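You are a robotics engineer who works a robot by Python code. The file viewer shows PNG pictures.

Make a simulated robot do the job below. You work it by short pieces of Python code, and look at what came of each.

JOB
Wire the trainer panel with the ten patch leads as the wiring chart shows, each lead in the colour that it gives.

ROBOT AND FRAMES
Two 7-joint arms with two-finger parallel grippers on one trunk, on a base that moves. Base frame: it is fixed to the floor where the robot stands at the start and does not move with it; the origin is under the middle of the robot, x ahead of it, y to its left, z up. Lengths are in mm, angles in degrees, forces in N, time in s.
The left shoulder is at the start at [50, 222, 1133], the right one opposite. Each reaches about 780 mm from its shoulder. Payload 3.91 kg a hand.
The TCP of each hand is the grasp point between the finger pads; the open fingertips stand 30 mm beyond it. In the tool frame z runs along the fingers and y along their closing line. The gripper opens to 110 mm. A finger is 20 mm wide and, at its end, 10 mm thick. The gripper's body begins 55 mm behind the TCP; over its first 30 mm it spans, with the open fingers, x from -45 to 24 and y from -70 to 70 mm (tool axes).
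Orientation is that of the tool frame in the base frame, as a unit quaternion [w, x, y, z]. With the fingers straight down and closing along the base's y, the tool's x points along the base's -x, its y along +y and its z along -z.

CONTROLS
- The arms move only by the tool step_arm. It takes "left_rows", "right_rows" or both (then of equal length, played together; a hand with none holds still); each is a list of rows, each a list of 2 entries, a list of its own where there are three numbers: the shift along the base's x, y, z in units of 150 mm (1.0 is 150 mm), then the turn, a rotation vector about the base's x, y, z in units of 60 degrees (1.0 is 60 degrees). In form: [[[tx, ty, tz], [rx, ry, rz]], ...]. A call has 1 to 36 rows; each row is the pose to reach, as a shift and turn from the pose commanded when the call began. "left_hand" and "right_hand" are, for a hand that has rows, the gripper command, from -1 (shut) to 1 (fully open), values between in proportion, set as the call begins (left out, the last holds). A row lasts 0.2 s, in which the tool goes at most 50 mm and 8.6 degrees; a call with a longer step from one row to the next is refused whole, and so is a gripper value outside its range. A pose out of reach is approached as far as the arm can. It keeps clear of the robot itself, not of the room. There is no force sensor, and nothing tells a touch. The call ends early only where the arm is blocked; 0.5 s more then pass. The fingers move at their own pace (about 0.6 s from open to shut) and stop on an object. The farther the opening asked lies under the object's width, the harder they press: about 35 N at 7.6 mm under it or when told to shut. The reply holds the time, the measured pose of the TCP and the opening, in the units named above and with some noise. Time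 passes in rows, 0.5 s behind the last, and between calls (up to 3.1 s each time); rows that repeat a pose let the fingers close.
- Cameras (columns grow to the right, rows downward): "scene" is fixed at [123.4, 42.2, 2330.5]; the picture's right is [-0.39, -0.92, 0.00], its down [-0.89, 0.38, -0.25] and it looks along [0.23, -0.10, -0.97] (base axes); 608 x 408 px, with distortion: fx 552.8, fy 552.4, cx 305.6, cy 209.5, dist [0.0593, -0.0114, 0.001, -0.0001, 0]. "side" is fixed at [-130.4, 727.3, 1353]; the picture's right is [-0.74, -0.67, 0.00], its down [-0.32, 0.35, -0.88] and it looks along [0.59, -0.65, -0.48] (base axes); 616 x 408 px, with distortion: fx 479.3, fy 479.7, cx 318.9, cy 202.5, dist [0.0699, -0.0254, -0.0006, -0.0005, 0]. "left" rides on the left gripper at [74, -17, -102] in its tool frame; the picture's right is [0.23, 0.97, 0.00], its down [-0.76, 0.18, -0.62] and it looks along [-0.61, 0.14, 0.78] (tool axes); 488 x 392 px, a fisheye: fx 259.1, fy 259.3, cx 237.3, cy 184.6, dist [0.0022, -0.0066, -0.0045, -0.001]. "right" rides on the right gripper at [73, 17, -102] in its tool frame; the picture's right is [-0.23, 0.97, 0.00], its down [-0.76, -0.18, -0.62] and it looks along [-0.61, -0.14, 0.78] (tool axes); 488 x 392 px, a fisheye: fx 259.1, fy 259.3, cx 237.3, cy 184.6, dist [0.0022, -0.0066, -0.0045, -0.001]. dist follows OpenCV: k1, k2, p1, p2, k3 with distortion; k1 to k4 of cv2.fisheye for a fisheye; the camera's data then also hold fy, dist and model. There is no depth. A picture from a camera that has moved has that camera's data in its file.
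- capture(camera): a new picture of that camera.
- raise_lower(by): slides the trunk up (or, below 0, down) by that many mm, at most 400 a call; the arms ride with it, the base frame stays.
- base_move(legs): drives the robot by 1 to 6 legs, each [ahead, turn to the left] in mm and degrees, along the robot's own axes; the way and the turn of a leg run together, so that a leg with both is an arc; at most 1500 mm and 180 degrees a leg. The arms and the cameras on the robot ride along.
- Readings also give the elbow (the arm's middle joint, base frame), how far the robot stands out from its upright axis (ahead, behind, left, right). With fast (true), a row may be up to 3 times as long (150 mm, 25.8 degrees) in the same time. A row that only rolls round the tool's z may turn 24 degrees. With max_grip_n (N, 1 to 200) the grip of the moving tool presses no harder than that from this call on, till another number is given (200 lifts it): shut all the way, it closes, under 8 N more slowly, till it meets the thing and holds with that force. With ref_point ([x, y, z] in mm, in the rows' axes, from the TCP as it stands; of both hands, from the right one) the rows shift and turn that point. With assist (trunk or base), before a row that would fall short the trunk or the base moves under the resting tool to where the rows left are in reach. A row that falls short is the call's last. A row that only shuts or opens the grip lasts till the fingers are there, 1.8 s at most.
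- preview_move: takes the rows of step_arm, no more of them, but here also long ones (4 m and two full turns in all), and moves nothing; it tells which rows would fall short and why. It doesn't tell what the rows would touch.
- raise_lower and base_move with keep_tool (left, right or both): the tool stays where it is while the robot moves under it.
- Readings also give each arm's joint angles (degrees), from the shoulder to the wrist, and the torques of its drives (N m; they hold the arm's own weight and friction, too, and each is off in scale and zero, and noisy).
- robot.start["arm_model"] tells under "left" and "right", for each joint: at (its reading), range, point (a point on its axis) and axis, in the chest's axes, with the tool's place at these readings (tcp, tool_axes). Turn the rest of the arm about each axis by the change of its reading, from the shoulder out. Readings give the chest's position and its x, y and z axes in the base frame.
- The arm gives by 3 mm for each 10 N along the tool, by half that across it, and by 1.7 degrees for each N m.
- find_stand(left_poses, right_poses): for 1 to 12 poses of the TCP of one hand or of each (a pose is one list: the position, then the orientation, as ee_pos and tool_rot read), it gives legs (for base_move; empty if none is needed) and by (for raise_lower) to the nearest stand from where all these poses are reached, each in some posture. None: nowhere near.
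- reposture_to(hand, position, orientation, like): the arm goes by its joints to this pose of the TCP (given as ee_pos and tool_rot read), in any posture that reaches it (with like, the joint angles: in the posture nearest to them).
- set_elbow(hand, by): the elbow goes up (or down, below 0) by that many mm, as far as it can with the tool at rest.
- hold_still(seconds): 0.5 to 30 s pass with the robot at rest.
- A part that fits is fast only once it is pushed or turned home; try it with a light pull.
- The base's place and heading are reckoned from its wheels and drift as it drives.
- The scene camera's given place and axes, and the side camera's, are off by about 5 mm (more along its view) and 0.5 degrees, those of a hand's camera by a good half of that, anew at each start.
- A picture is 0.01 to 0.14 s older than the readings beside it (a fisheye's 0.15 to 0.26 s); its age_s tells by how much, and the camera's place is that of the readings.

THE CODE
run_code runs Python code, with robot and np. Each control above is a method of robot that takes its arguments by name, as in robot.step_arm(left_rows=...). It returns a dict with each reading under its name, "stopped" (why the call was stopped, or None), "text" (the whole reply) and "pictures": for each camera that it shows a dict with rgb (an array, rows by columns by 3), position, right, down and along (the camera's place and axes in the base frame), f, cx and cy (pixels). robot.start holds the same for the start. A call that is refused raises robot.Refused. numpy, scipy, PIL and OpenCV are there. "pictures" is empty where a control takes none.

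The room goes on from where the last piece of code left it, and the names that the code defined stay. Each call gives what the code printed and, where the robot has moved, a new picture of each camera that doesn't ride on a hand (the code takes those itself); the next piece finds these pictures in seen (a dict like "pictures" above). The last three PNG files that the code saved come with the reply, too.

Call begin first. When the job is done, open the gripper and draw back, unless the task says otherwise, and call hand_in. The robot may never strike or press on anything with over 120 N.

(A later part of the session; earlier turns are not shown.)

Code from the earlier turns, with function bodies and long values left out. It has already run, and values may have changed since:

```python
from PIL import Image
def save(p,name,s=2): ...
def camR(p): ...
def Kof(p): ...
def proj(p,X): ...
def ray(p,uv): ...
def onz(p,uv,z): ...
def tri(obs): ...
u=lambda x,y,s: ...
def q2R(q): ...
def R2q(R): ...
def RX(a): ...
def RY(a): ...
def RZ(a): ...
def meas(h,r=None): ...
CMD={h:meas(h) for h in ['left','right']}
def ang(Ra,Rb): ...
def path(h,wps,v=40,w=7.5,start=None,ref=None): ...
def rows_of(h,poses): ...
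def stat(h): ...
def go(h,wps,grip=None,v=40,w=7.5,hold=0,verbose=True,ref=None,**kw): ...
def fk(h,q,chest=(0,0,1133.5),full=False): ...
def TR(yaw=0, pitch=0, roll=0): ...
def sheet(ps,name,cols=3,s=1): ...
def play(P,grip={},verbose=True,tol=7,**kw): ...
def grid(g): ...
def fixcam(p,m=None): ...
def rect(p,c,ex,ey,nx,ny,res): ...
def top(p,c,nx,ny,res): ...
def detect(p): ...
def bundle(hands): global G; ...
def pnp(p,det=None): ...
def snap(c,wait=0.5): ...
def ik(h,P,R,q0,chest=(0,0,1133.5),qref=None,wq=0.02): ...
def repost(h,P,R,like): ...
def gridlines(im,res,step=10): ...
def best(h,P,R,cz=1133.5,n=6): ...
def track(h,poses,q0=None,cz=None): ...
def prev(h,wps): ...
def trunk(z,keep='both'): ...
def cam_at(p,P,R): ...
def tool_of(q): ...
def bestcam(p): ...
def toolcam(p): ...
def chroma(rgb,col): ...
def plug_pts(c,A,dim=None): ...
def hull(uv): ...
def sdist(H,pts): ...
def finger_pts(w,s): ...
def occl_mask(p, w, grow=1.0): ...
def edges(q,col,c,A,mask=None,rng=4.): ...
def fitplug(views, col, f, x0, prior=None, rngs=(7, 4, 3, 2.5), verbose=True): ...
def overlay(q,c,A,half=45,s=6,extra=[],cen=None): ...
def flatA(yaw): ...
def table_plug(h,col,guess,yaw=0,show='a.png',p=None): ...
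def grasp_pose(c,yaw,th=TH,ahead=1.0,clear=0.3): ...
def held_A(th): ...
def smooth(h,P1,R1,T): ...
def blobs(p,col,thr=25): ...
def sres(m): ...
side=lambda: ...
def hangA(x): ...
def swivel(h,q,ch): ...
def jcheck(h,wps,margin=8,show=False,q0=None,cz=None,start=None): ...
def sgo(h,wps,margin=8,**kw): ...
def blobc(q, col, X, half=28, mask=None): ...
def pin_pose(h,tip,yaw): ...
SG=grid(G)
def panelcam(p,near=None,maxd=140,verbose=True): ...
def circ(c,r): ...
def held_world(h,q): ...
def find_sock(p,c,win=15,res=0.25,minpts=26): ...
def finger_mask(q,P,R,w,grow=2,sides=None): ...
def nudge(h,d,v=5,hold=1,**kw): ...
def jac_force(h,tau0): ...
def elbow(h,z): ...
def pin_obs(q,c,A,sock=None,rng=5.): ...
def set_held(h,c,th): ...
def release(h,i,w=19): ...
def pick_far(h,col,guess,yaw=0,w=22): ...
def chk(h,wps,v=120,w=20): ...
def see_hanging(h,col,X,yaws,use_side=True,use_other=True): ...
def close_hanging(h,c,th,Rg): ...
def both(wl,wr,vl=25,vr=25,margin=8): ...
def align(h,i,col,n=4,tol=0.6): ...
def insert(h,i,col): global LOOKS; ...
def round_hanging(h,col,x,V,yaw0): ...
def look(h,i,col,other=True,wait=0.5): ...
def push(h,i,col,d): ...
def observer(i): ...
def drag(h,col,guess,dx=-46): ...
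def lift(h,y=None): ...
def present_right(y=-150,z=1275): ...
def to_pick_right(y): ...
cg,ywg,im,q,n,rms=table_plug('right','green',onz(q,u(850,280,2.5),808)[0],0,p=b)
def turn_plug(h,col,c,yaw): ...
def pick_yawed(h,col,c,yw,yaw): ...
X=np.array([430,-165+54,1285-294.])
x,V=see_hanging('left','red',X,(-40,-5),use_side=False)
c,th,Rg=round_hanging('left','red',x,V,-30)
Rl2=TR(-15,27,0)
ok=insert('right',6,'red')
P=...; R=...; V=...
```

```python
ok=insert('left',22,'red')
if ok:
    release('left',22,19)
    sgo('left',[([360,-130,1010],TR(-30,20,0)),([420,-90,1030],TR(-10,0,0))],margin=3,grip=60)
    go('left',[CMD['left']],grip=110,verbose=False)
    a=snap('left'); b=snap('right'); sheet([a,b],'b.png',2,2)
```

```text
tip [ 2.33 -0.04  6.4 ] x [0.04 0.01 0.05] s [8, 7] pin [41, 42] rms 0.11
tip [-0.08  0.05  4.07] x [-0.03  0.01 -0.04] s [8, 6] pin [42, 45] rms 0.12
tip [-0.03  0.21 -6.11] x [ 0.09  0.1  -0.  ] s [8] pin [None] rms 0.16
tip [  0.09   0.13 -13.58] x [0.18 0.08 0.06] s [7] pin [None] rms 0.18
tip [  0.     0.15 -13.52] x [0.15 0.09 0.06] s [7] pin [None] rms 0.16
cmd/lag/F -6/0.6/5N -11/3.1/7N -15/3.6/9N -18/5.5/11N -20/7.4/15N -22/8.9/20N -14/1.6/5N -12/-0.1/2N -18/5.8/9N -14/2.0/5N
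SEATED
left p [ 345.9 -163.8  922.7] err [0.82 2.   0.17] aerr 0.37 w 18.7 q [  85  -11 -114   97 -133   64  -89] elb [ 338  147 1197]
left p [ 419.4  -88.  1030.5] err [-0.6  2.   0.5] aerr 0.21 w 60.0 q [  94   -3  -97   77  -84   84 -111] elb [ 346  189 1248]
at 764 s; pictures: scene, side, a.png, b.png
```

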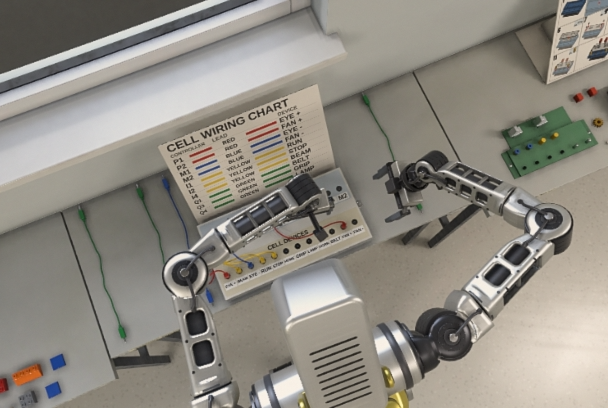

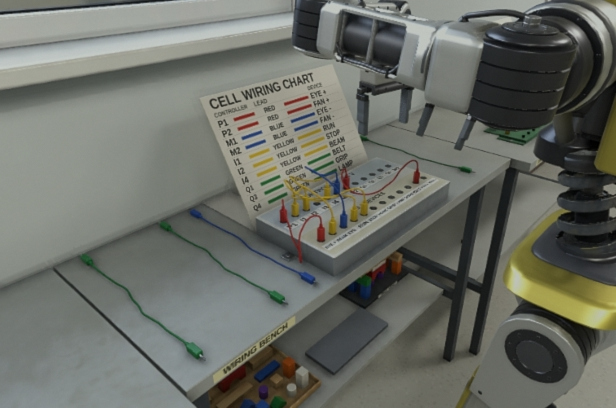

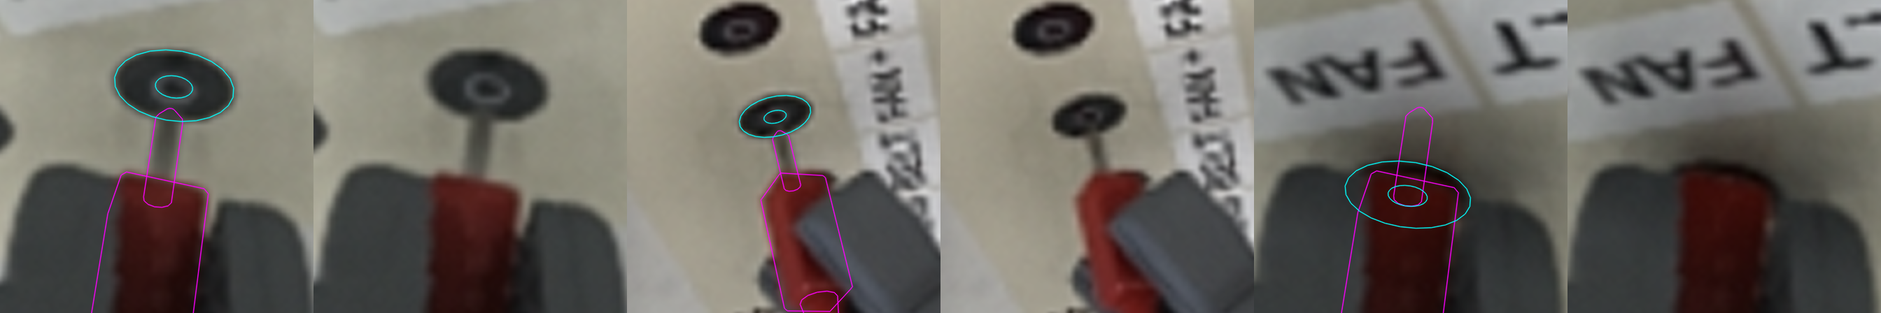

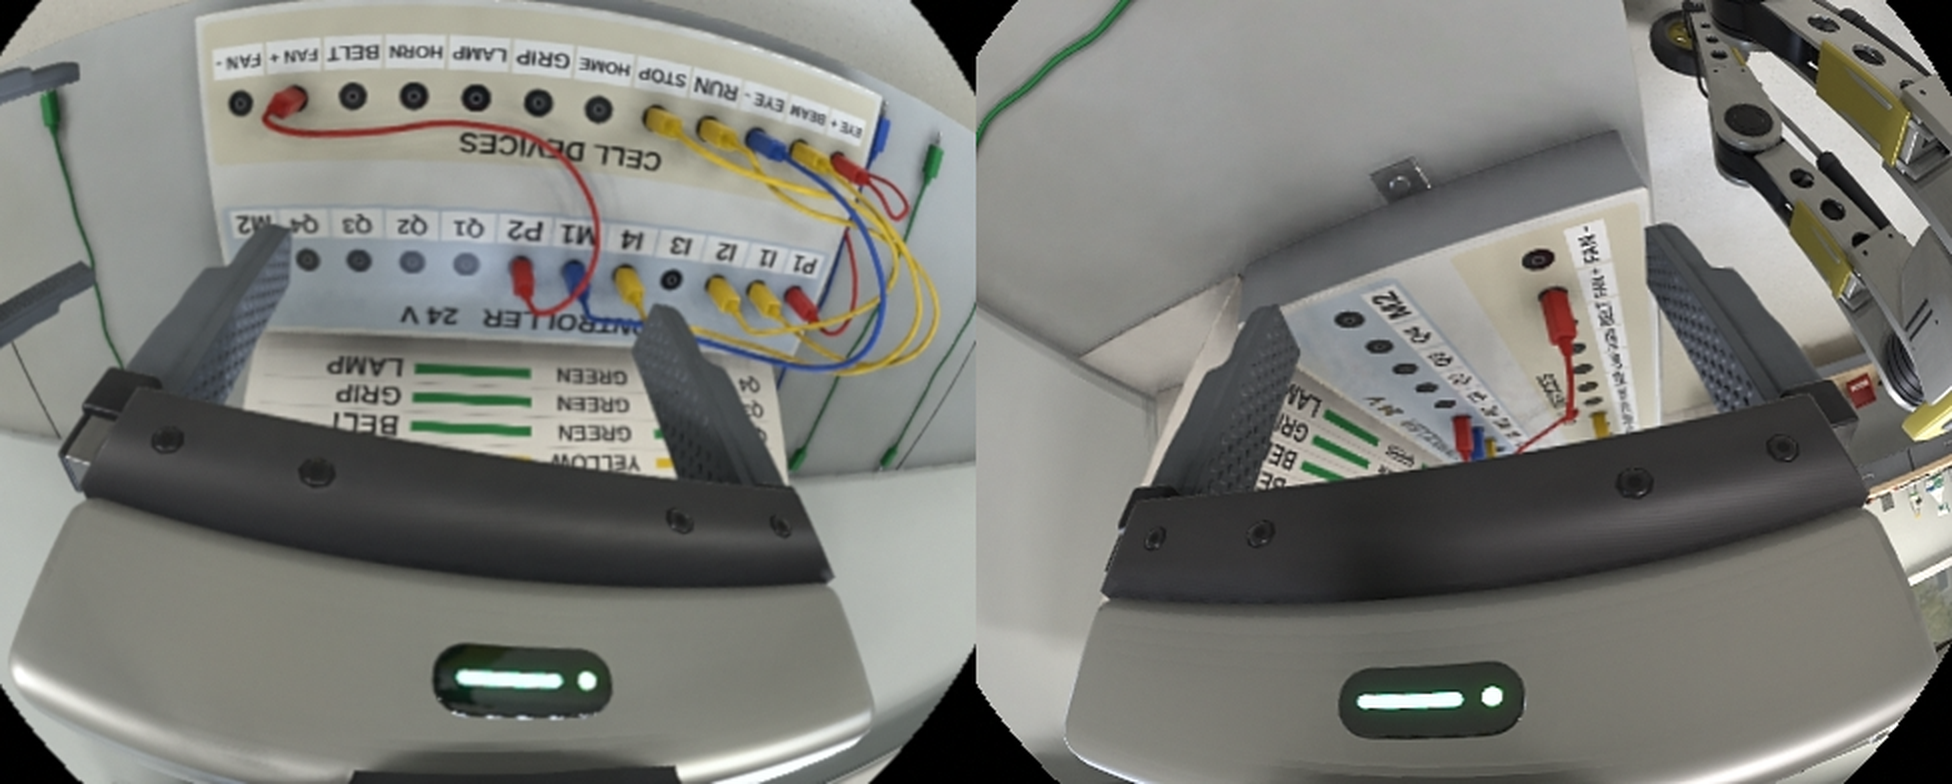

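```python
sgo('left',[([400,50,1090],TR(0,5,0)),([400,250,1085],TR(0,5,0))],grip=70)
sgo('right',[([440,-340,1000],TR(110,15,0))],grip=26,verbose=False); elbow('right',1200)
sgo('right',[([480,-420,970],TR(0,15,180))],verbose=False); trunk(1060); elbow('right',1030)
pick_far('right','green',cg[:2]); Image.open('a.png').resize((1260,420)).save('b.png')
lift('right')
def present_right(y=-165,z=1285):
    sgo('right',[([440,-350,1200],TR(130,5,0)),([440,-330,z-5],TR(95,24,0))],w=5,v=20,verbose=False)
    w=([440,y,z],TR(95,25,0)); assert jcheck('right',[w])[0]
    play({'right':smooth('right',*w,3.2)})
    elbow('left',1260)
    sgo('left',[([380,100,1110],TR(0,15,0)),([355,y+75,z-215],TR(-15,28,0))],grip=70)
    return np.array([432,y+55,z-294.])
X=present_right()
x,V=see_hanging('left','green',X,(-40,-5),use_side=False)
```

```text
left p [ 400.   251.5 1084.9] err [ 0.   1.5 -0.1] aerr 0.48 w 69.9 q [ 103   62  -96  118  -86   89 -125] elb [ 202  475 1260]
right p [ 438.8 -340.6 1000.3] err [-1.2 -0.6  0.3] aerr 0.39 w 26.0 q [ 81  66 -86  90 -79  85  93] elb [ 184 -486 1207]
trunk [-0.4, 0.2, 1060.7] None
left p [ 399.6  251.4 1085.2] err [-0.4  1.4  0.2] aerr 0.30 w 69.9 q [ 120   54  -86  103  -70  109 -128] elb [ 216  453 1155]
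right p [ 478.3 -421.1  971. ] err [-1.7 -1.1  1. ] aerr 0.26 w 26.0 q [ 96  71 -80  91 -93  92  19] elb [ 163 -496 1074]
right p [ 479.5 -421.6  970.3] err [ 1.2 -0.5 -0.7] aerr 0.16 w 26.0 q [  72   67  -48   91 -103  101   18] elb [ 178 -492 1034]
right p [ 668.4 -421.7  870.2] err [ 0.68 -1.26  0.52] aerr 0.13 w 26.0 q [  55   51  -47   68 -127   37   14] elb [ 222 -443  957]
fit [ 719.19 -420.78    0.13] n [84] rms 0.27
fit [ 719.64 -420.04    0.59] n [42] rms 0.39
right p [ 696.8 -418.5  824.2] err [-0.62 -0.15 -0.52] aerr 0.21 w 22.3 q [  56   42  -49   53 -122   30    4] elb [ 248 -412  944]
F [ 0.4  -0.58  0.39]
right p [ 698.3 -420.1  823.1] err [ 0.88 -1.75 -1.62] aerr 0.12 w 10.9 q [  56   43  -49   53 -122   30    4] elb [ 248 -413  948]
trunk [0.5, -0.5, 1224.9] None
left p [ 399.9  251.5 1084.1] err [ 0.3  0.1 -1.1] aerr 0.26 w 69.9 q [ 104   62  -96  117  -86   89 -125] elb [ 202  475 1256]
right p [ 636.4 -418.3  973.2] err [ 1.4  0.1 -1.8] aerr 0.18 w 10.9 q [  48   55  -51   74 -130   32   21] elb [ 194 -458 1111]
right p [ 517.8 -418.2 1089.6] err [-2.2  0.2 -0.4] aerr 0.39 w 10.9 q [ 136   74 -143  102 -100   44   32] elb [ 125 -506 1284]
right p [ 447.7 -367.6 1190.4] err [-2.3  2.4  0.4] aerr 0.39 w 10.9 q [ 138   68 -121  100  -78   88   29] elb [ 143 -490 1312]
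right p [ 438.4 -164.3 1286.7] err [-1.6  0.7  1.7] aerr 0.37 w 10.9 q [ 139   41 -119   85  -34   86  124] elb [ 211 -404 1398]
left p [ 354.1  -92.2 1072.6] err [-0.9 -2.2  2.6] aerr 0.15 w 69.9 q [ 102    0  -97  111 -109   83  -82] elb [ 339  204 1288]
tri [ 428.98 -110.18  993.13] [0.2, 0.2]
hang [ 429.49 -110.37  991.31   -0.85   -0.15   -1.51] 91 0.23713945233654138
at 811 s; pictures: scene, side, b.png, a.png
```

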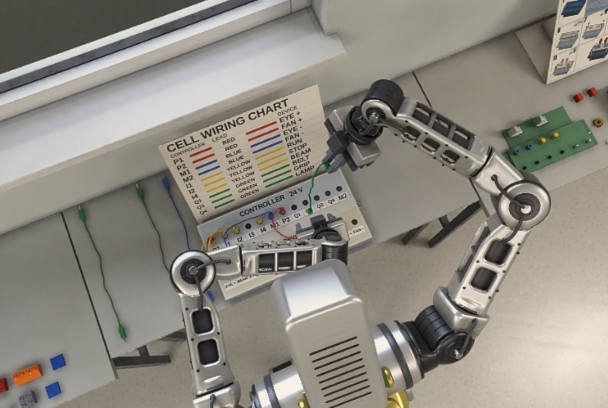

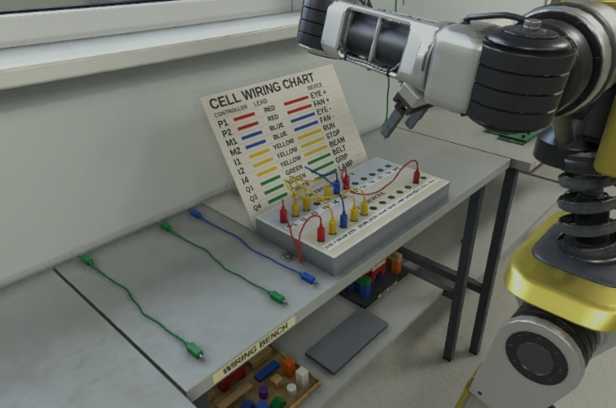

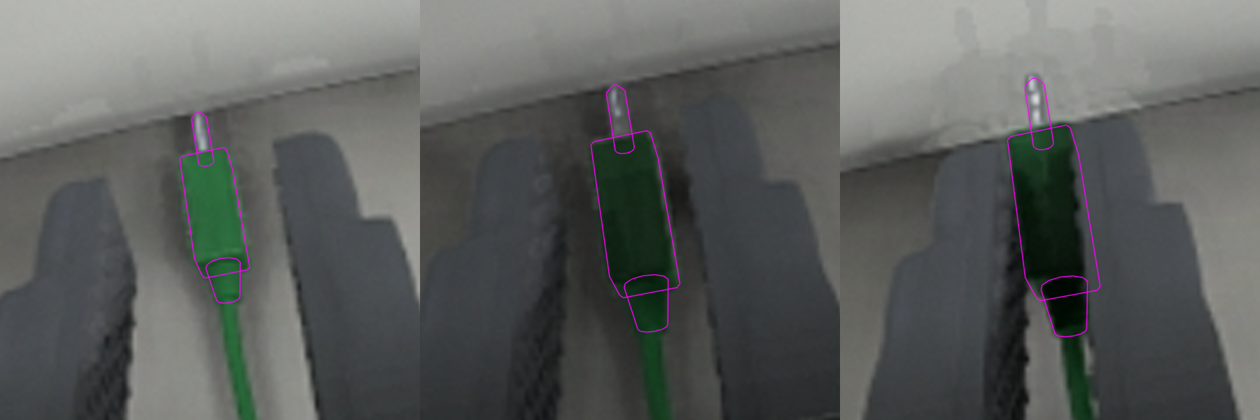

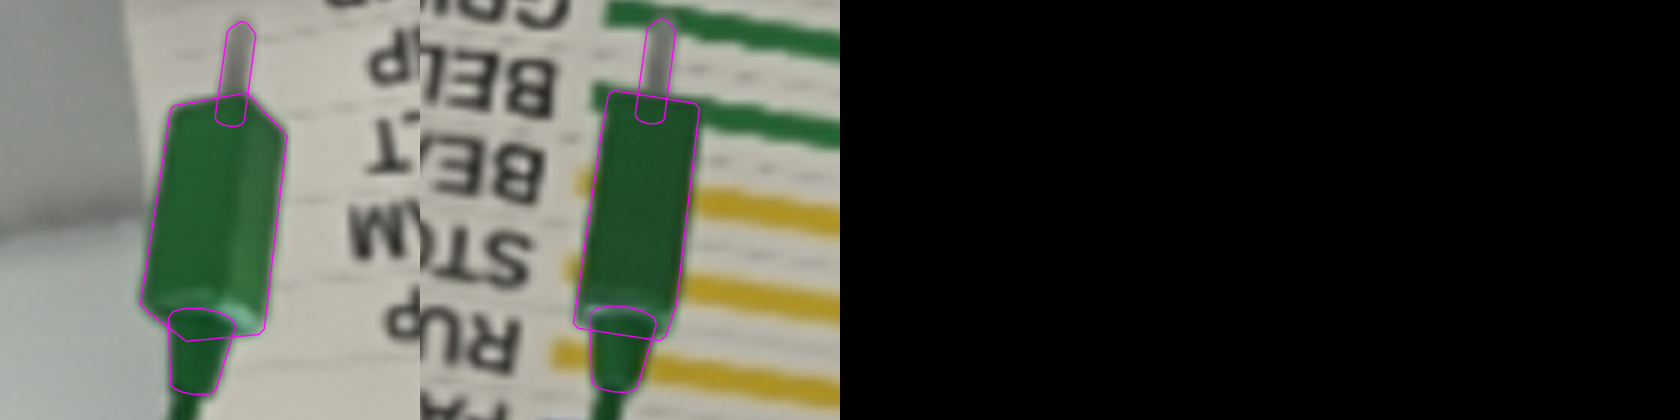

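```python
_chroma=chroma
def chroma(rgb,col): return _chroma(rgb,col)*(1.8 if col=='green' else 1)
c,th,Rg=round_hanging('left','green',x,V,0); close_hanging('left',c,th,Rg)
Rl2=TR(-15,27,0); P,R=pin_pose('right',SG[7]+[0,0,50],90)
sgo('right',[([480,-175,1210],TR(92,28,0))],v=20,verbose=False)
both([([385,-70,1020],Rl2),(np.array([365,-25,1008]),Rl2)],[([495,-170,1080],R),([492,-140,980],R),(P,R)],20,20)
P,R=pin_pose('right',SG[7]+[0,0,5],90); sgo('right',[(P,R)],v=10)
LOOKS=[]; d,A,V=look('right',7,'green'); sheet([v[0] for v in V],'b.png',2,1.6)
```

```text
fit [ 429.62 -109.95  990.93    0.11   -0.19    3.48] n [106] rms 0.25
yaw -1.5107056873373708 plug in tool [-2.46  0.33 26.39] th 31.94600711235758
left p [ 412.5 -108.9 1011.6] err [ 1.84 -0.53 -0.05] aerr 0.21 w 10.9 q [  94   -6 -103   96 -119   83  -75] elb [ 343  171 1240]
left p [ 366.8  -25.3 1009.5] err [ 1.8 -0.3  1.5] aerr 0.45 w 10.9 q [  95   13 -104  120 -119   79  -82] elb [ 345  270 1245]
right p [ 487.4 -110.   944.4] err [-2.1  -0.58  0.44] aerr 0.29 w 10.9 q [  99   35 -127   87  -45   40  113] elb [ 302 -380 1253]
right p [ 486.9 -109.4  900.5] err [-2.6   0.02  1.54] aerr 0.29 w 10.9 q [  92   33 -126   82  -45   37  110] elb [ 308 -368 1224]
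tip [-1.5  -0.98  6.51] x [ 1.23  0.09 -0.75] s [4, 11] pin [33, 25] rms 0.11
at 823 s; pictures: scene, side, a.png, b.png
```

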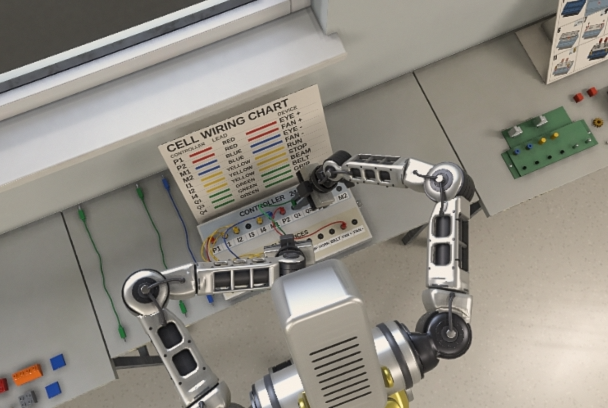

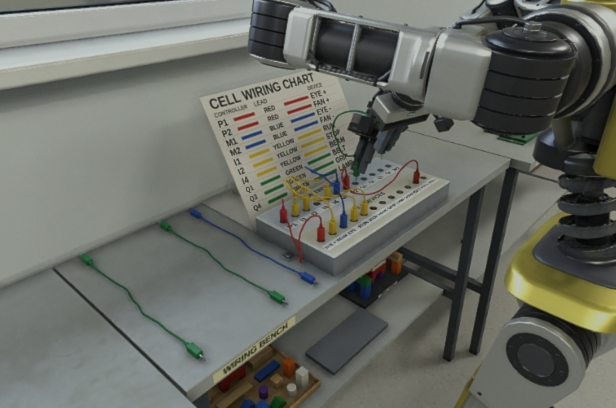

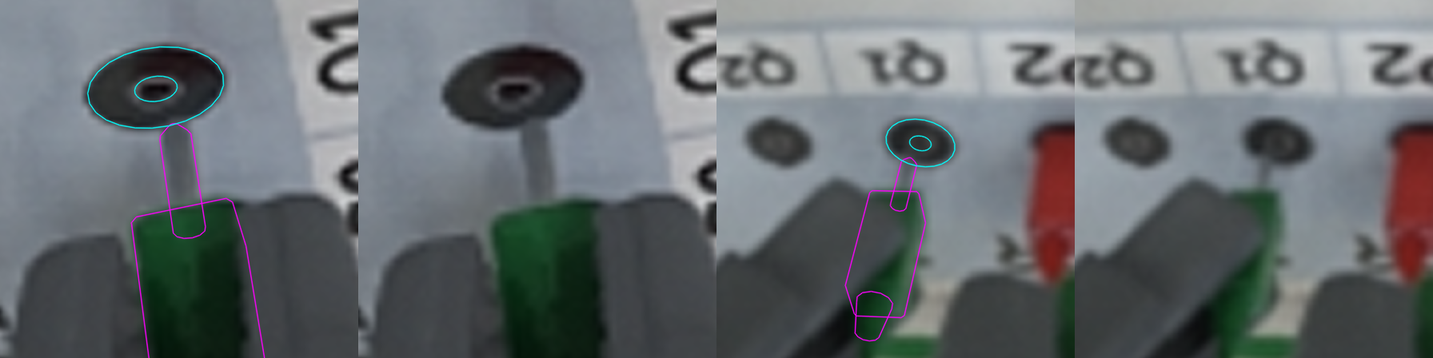

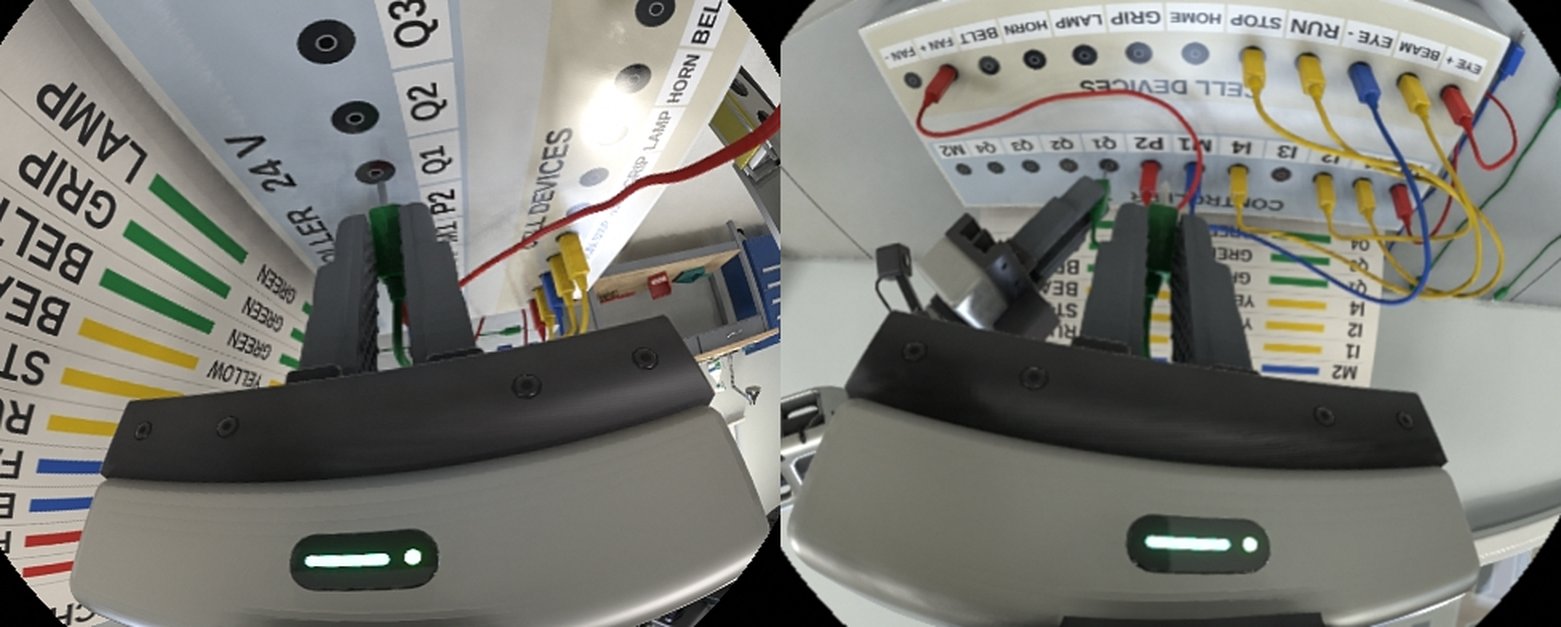

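```python
ok=insert('right',7,'green')
if ok:
    release('right',7,22); Image.open('a.png').save('c.png')
    sgo('right',[([480,-220,985],TR(100,25,0)),([462,-275,955],TR(110,24,0))],grip=40); go('right',[CMD['right']],grip=100,verbose=False)
    P,R=pin_pose('left',SG[21]+[0,0,5],-20)
    sgo('left',[([350,-100,995],TR(-20,30,0)),(P+[-28,8,60],R),(P+[-20,6,20],R,12),(P+[-3,0,6],R,8),(P,R,8)],v=20,margin=4)
    LOOKS=[]; d,A,V=look('left',21,'green'); sheet([v[0] for v in V],'b.png',2,1.6)
```

```text
tip [-1.49 -0.96  6.57] x [-0.    0.01  0.03] s [4, 11] pin [30, 24] rms 0.11
tip [-0.48 -0.24  3.82] x [-0.01  0.02 -0.1 ] s [4, 11] pin [44, 24] rms 0.10
tip [ 0.36  0.34 -5.43] x [ 0.05 -0.05 -0.  ] s [5] pin [None] rms 0.17
tip [  0.47   0.34 -13.57] x [ 0.1  -0.07  0.03] s [4] pin [None] rms 0.19
tip [  0.43   0.24 -13.43] x [ 0.03 -0.04 -0.  ] s [4] pin [None] rms 0.16
cmd/lag/F -6/2.0/4N -11/1.7/8N -15/1.8/8N -18/3.8/9N -20/5.7/13N -22/7.2/16N -14/-0.2/5N -12/-1.9/2N -18/4.1/9N -14/0.3/4N
SEATED
right p [ 488.2 -138.2  924.9] err [-2.56  0.4   2.33] aerr 0.28 w 21.8 q [  96   38 -126   85  -45   41  108] elb [ 297 -392 1238]
right p [ 461.4 -274.7  955.8] err [-0.6  0.3  0.8] aerr 0.35 w 39.7 q [ 100   52 -125   83  -53   64   85] elb [ 243 -447 1249]
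left p [ 371.  -154.2  898.8] err [ 1.52 -1.02 -0.24] aerr 0.27 w 10.9 q [  82  -13 -115   90 -134   69  -80] elb [ 332  138 1176]
tip [ 0.29 -1.06  6.23] x [ 0.66  0.05 -0.8 ] s [6, 7] pin [40, 85] rms 0.13
at 842 s; pictures: scene, side, c.png, a.png, b.png
```

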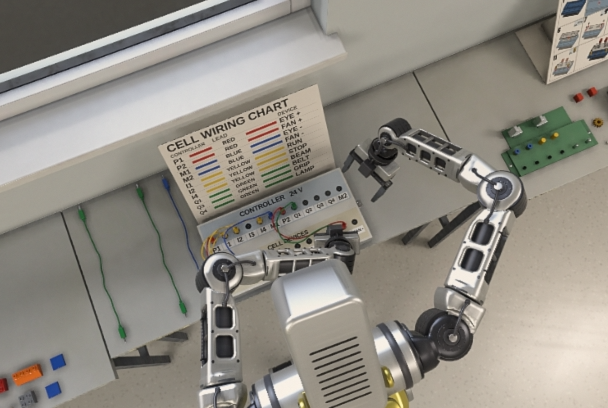

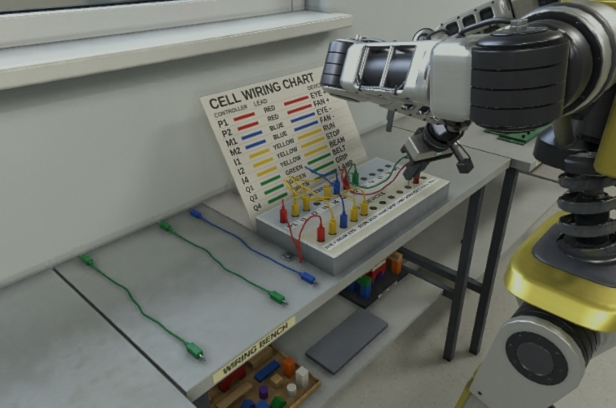

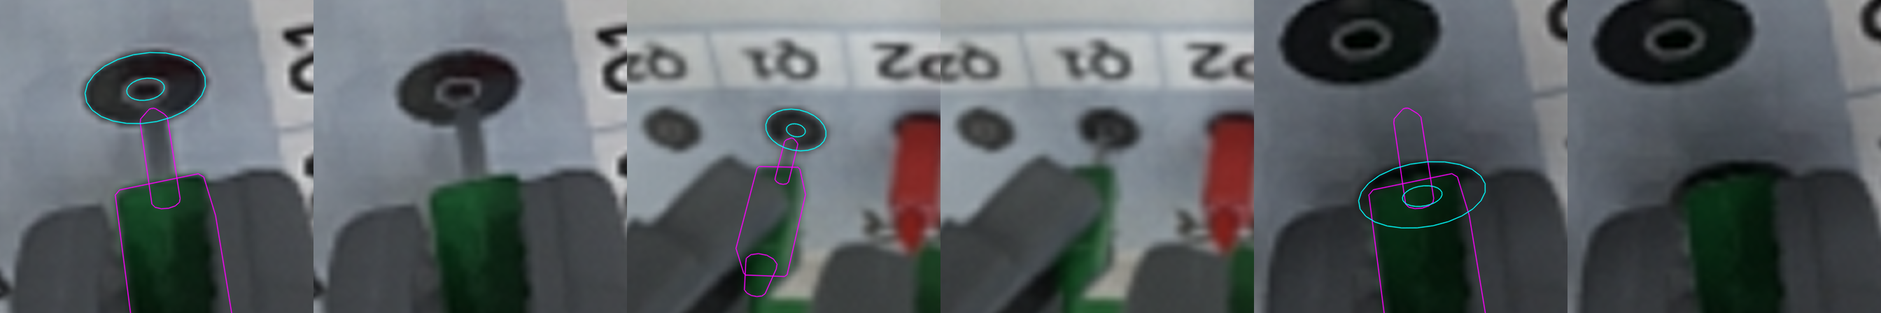

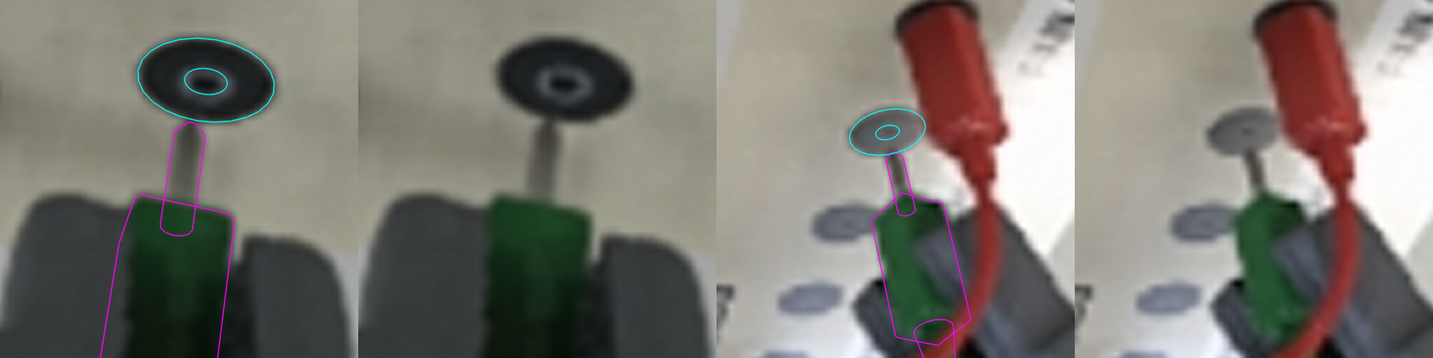

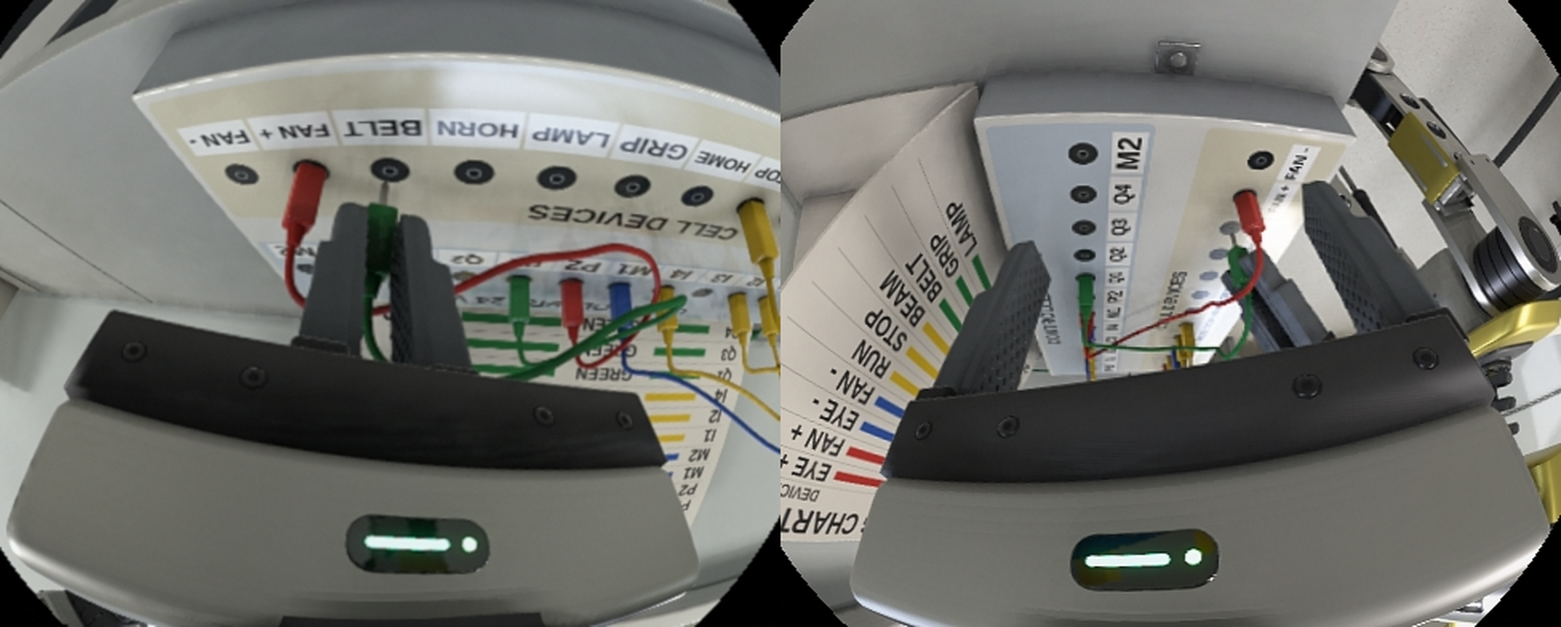

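```python
ok=insert('left',21,'green')
if ok:
    release('left',21,18)
    sgo('left',[([335,-125,1000],TR(-20,22,0)),([420,-90,1040],TR(-10,0,0))],margin=3)
    go('left',[CMD['left']],grip=110,verbose=False)
    a=snap('left'); b=snap('right'); sheet([a,b],'b.png',2,2)
```

```text
tip [ 0.3  -0.94  6.37] x [ 0.   -0.01 -0.07] s [6, 7] pin [46, 79] rms 0.10
tip [ 0.04 -0.24  3.79] x [-0.03  0.03 -0.  ] s [6, 7] pin [49, 77] rms 0.11
tip [-0.31  0.15 -5.24] x [0.2  0.03 0.03] s [6] pin [None] rms 0.24
tip [ -0.15   0.19 -13.35] x [0.18 0.14 0.05] s [5] pin [None] rms 0.15
tip [ -0.37   0.15 -13.44] x [0.27 0.02 0.08] s [5] pin [None] rms 0.18
cmd/lag/F -6/0.6/3N -11/3.5/6N -15/3.6/9N -18/3.5/9N -20/5.5/12N -22/6.9/18N -14/-0.4/4N -12/-2.1/-4N -18/3.8/10N -14/-0.0/5N
SEATED
left p [ 341.8 -142.   925.3] err [0.66 0.45 2.42] aerr 0.47 w 18.0 q [  85  -12 -113   99 -132   74  -76] elb [ 338  144 1194]
left p [ 419.3  -92.  1040.6] err [-0.7 -2.   0.6] aerr 0.33 w 18.0 q [  93   -3  -92   77  -87   88 -111] elb [ 346  187 1240]
at 859 s; pictures: scene, side, a.png, b.png
```

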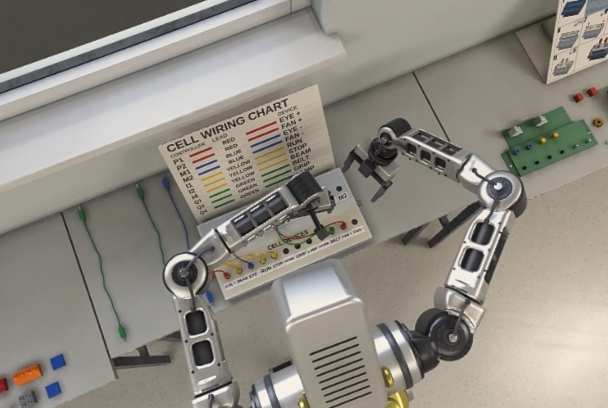

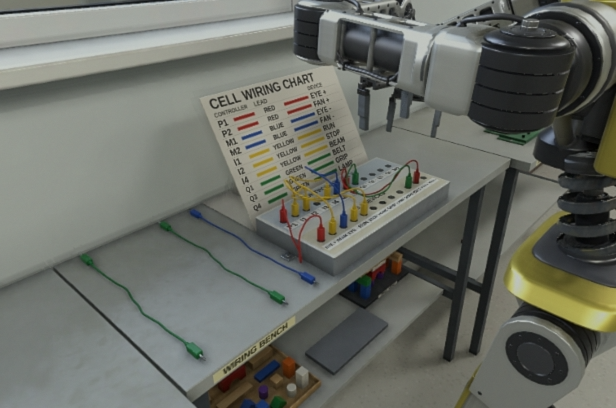

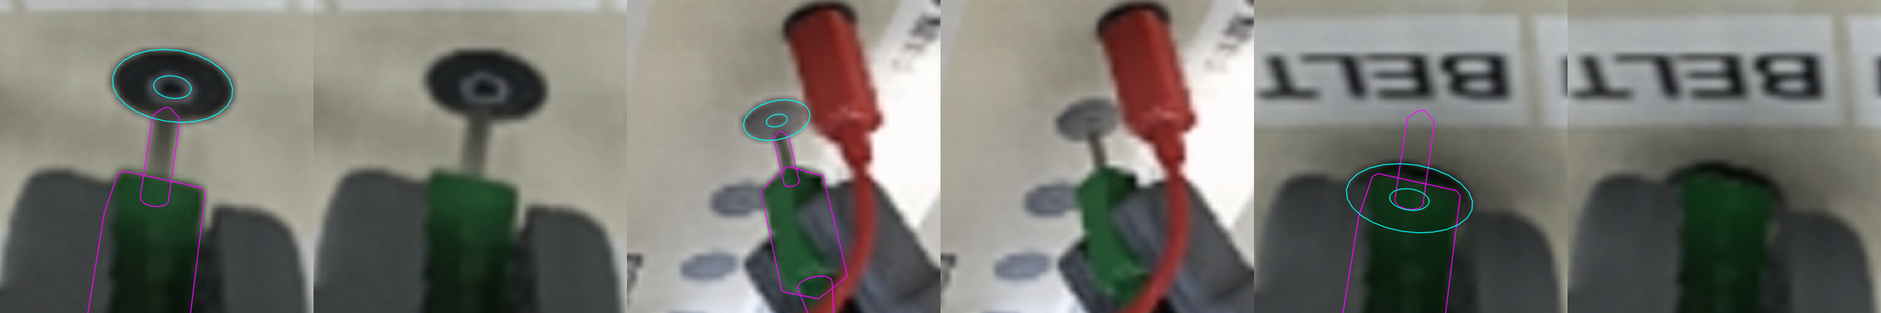

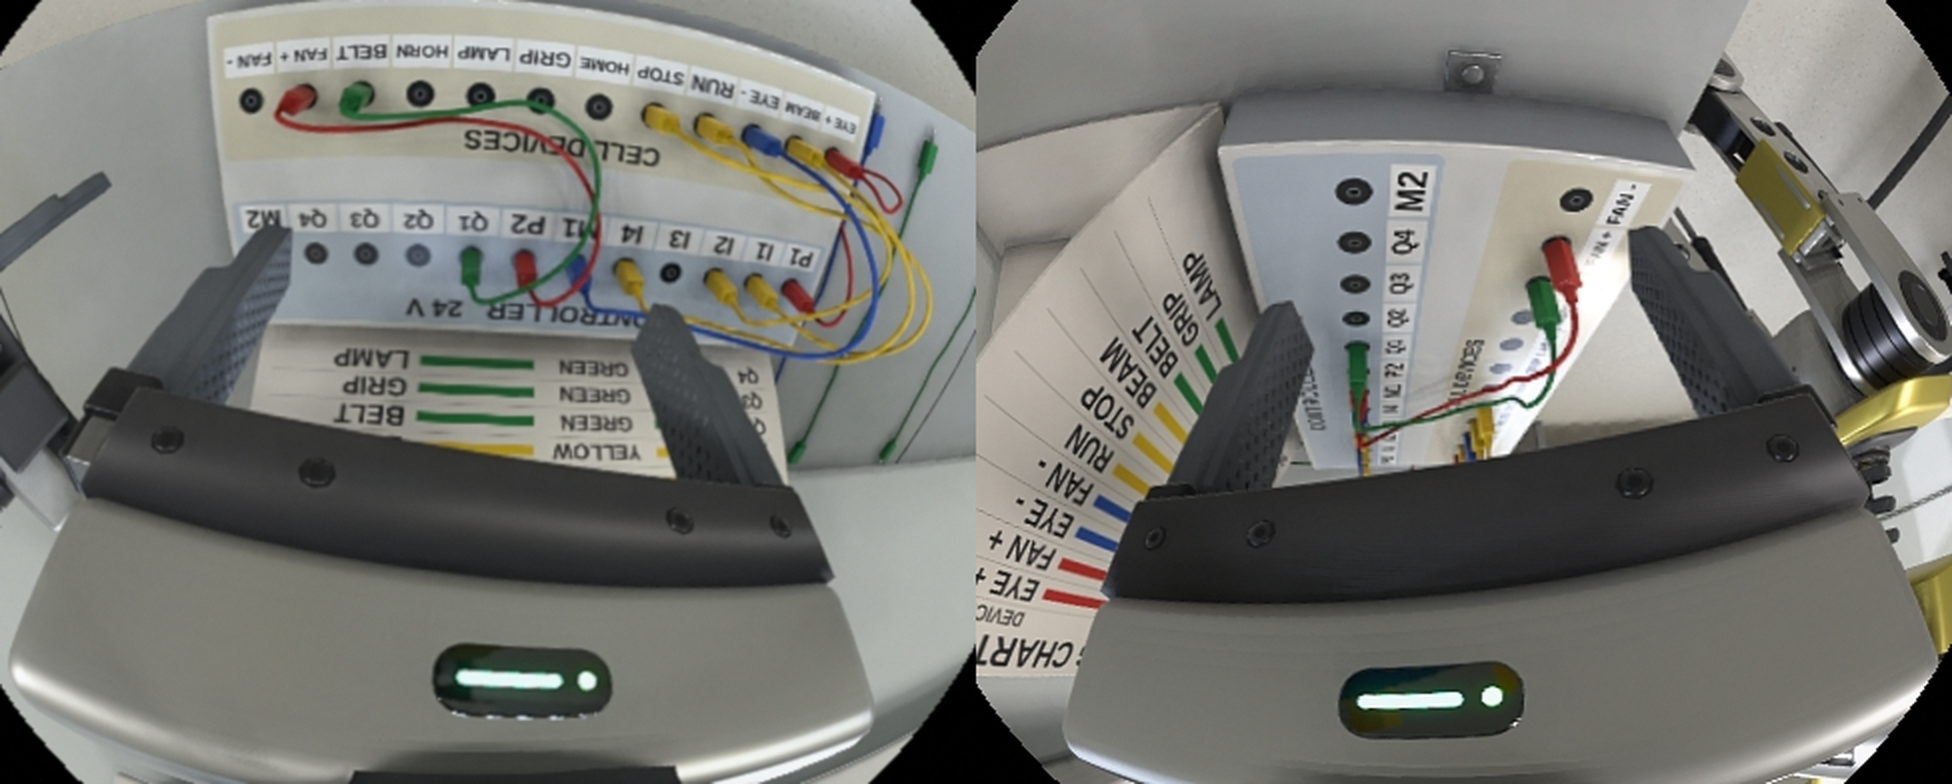

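```python
def to_pick_left(y):
    sgo('left',[([400,50,1090],TR(0,5,0)),([400,280,1070],TR(0,5,0))],grip=26,verbose=False); elbow('left',1210)
    sgo('left',[([430,350,1020],TR(90,0,0))],verbose=False)
    sgo('left',[([480,max(y,330),980],TR(0,15,180))],verbose=False)
    trunk(1060); elbow('left',1045)
def present_left(y=-70,z=1285):
    sgo('left',[([430,350,1185],TR(90,0,0))],w=5,verbose=False)
    sgo('left',[([420,330,1190],TR(0,0,0)),([430,300,z],TR(0,24,0))],w=5,v=20,verbose=False)
    w=([415,y,z],TR(0,25,0)); assert jcheck('left',[w])[0]
    play({'left':smooth('left',*w,5.0)}); robot.hold_still(seconds=1.5)
    return np.array([475,y-3,z-293.])
sgo('right',[([450,-260,1030],TR(100,30,0))],grip=70)
to_pick_left(290)
pick_far('left','green',[713,291]); Image.open('a.png').resize((1260,420)).save('b.png')
lift('left'); X=present_left()
x,V=see_hanging('right','green',X,(130,92),use_side=False)
```

```text
right p [ 446.5 -258.5 1031.5] err [-3.5  1.5  1.5] aerr 0.23 w 69.9 q [ 109   59 -122   92  -50   67   98] elb [ 208 -470 1271]
left p [ 401.5  275.9 1069. ] err [ 1.5 -4.1 -1. ] aerr 0.27 w 25.9 q [  84   66  -76  117  -92   96 -129] elb [ 192  485 1216]
trunk [0.8, 0.3, 1057.5] None
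left p [480.7 329.6 983. ] err [ 0.7 -0.4  3. ] aerr 0.24 w 25.9 q [ 88  62 -67  99 -96  99  35] elb [ 205  478 1064]
right p [ 447.7 -259.2 1031.1] err [-2.3  0.8  1.1] aerr 0.12 w 69.9 q [ 127   56 -117   86  -42   87  106] elb [ 199 -458 1160]
left p [480.6 329.6 982.9] err [-0.1  0.  -0.1] aerr 0.17 w 25.9 q [ 83  60 -59  99 -99 103  34] elb [ 212  472 1042]
left p [660.7 291.7 868.8] err [-1.16  0.7  -0.88] aerr 0.34 w 25.9 q [  62   47  -63   84 -148   47   46] elb [246 425 957]
fit [711.05 290.02   0.45] n [83] rms 0.29
fit [710.76 289.88   0.5 ] n [110] rms 0.54
left p [690.9 289.7 823.9] err [-1.28  0.34 -2.63] aerr 0.24 w 21.9 q [  62   40  -66   71 -150   39   46] elb [265 400 943]
F [ 2.07  0.65 -0.15]
left p [690.9 289.6 824.1] err [-1.28  0.24 -2.43] aerr 0.35 w 11.0 q [  62   40  -66   71 -150   39   46] elb [265 400 943]
trunk [-0.2, -0.3, 1226.8] None
left p [634.1 288.  971.2] err [-0.9 -1.3 -3.8] aerr 0.38 w 11.0 q [  55   48  -66   85 -154   43   54] elb [ 232  432 1111]
right p [ 446.8 -259.1 1029.5] err [-0.9  0.1 -1.6] aerr 0.00 w 69.9 q [ 110   59 -124   92  -48   66   97] elb [ 212 -467 1275]
left p [ 520.4  290.1 1092. ] err [0.4 0.8 2. ] aerr 0.12 w 11.0 q [ 117   63 -121  113 -116   55   60] elb [ 188  477 1290]
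left p [ 450.4  290.4 1192.9] err [0.4 1.1 2.9] aerr 0.06 w 11.0 q [ 131   60 -113  105  -78   86   42] elb [ 180  473 1332]
left p [ 416.   -67.7 1286.7] err [1.  2.3 1.7] aerr 0.34 w 11.0 q [ 132    2  -94   82  -73   89 -101] elb [ 271  209 1424]
tri [477.24 -61.09 994.24] [0.5, 0.5]
hang [477.   -60.9  992.96   1.11   0.03   0.74] 20 0.22128623626313731
at 916 s; pictures: scene, side, b.png, a.png
```

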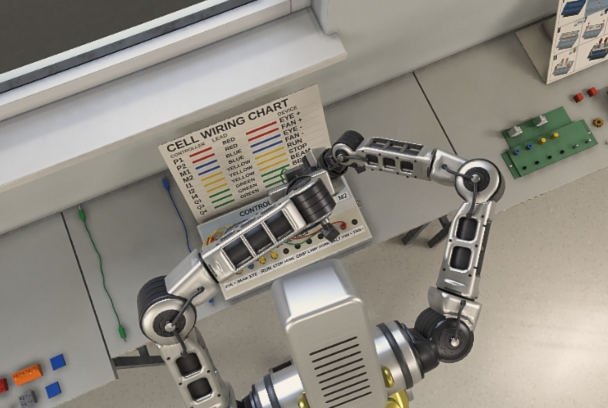

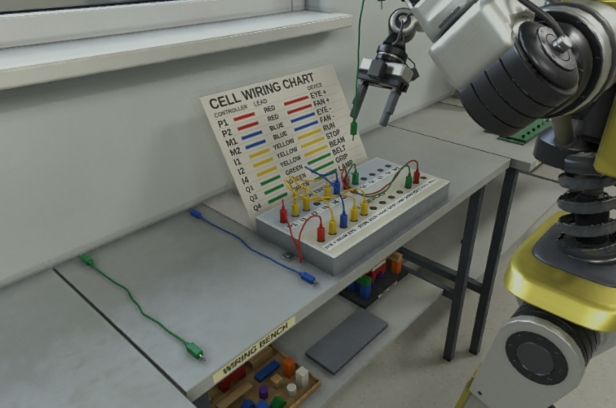

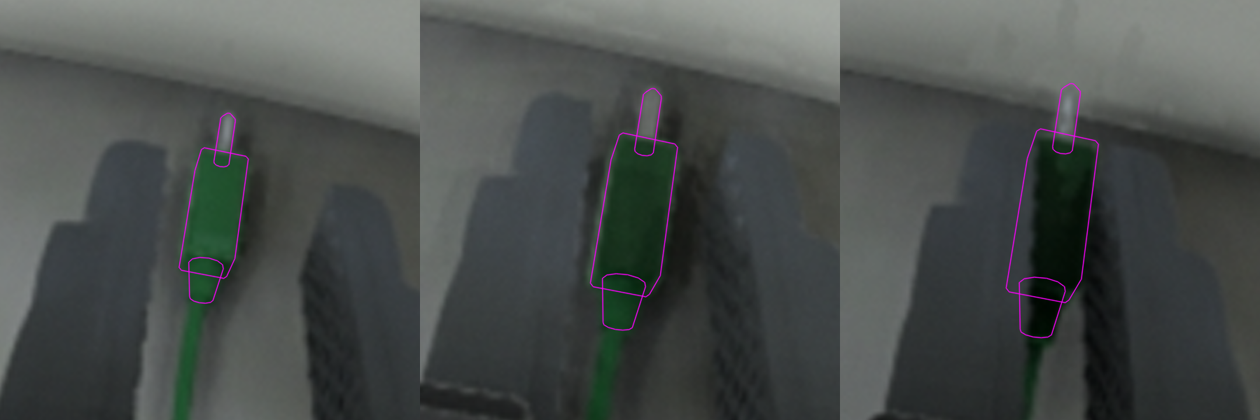

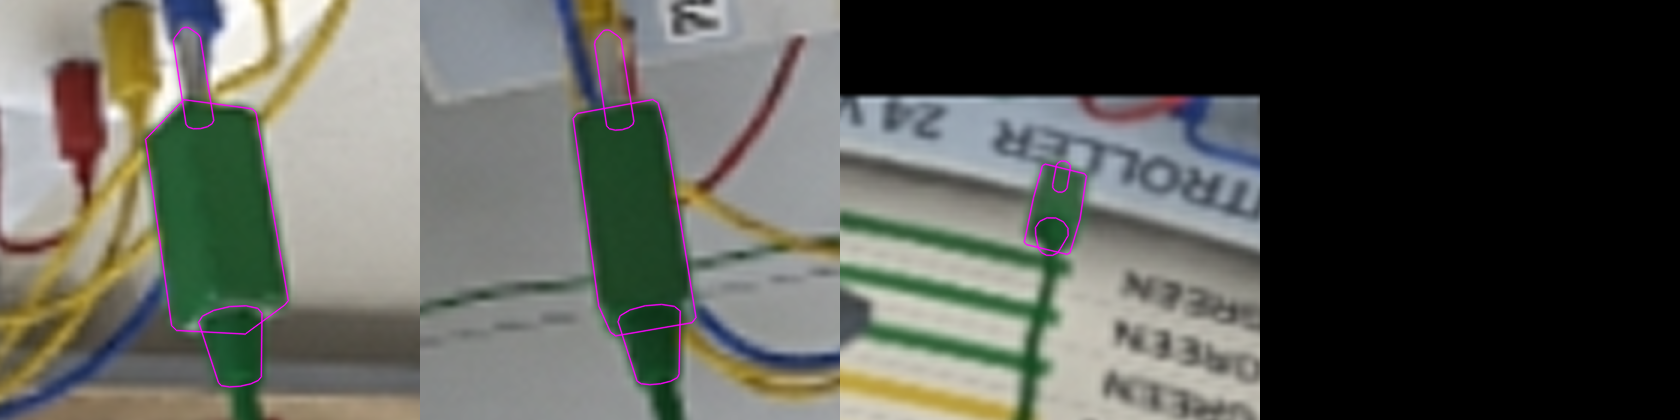

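```python
c,th,Rg=round_hanging('right','green',x,V,95); close_hanging('right',c,th,Rg)
Rl2=TR(-15,27,0); P,R=pin_pose('right',SG[9]+[0,0,50],90)
both([([390,-40,1190],TR(-8,25,0))],[([485,-130,1010],R)],20,20)
both([([370,-50,1090],Rl2),(np.array([365,-75,1008]),Rl2)],[([490,-170,990],R),(P,R)],20,20)
P,R=pin_pose('right',SG[9]+[0,0,5],90); sgo('right',[(P,R)],v=10)
LOOKS=[]; d,A,V=look('right',9,'green'); sheet([v[0] for v in V],'b.png',2,1.6)
```

```text
fit [476.86 -61.09 993.19   1.15  -0.35  -0.32] n [120] rms 0.17
yaw 90.73562140656546 plug in tool [-3.7  -0.63 27.34] th 32.02068299589063
right p [ 477.   -77.7 1013.6] err [-0.46  0.5   0.77] aerr 0.22 w 10.9 q [ 107   34 -124   93  -45   43  122] elb [ 298 -378 1290]
left p [ 389.4  -38.6 1191.5] err [-0.6  1.4  1.5] aerr 0.41 w 11.0 q [126  10 -98 106 -81  78 -93] elb [ 291  258 1397]
right p [ 484.5 -129.5 1010.2] err [-0.5  0.5  0.2] aerr 0.14 w 10.9 q [ 106   40 -125   91  -46   47  116] elb [ 282 -403 1284]
left p [ 364.4  -74.5 1010.2] err [-0.6  0.5  2.2] aerr 0.08 w 11.0 q [ 109   -2 -115  112 -110   65  -74] elb [ 330  198 1320]
right p [ 490.2 -175.4  946.3] err [0.31 0.25 2.28] aerr 0.14 w 10.9 q [  97   43 -124   85  -46   46  106] elb [ 275 -417 1244]
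right p [ 490.9 -175.4  900.5] err [1.01 0.25 1.48] aerr 0.14 w 10.9 q [  90   41 -124   80  -45   43  102] elb [ 284 -406 1217]
tip [ 1.   -0.03  5.9 ] x [-0.12 -0.02  0.38] s [3, 8] pin [42, 33] rms 0.13
at 926 s; pictures: scene, side, a.png, b.png
```

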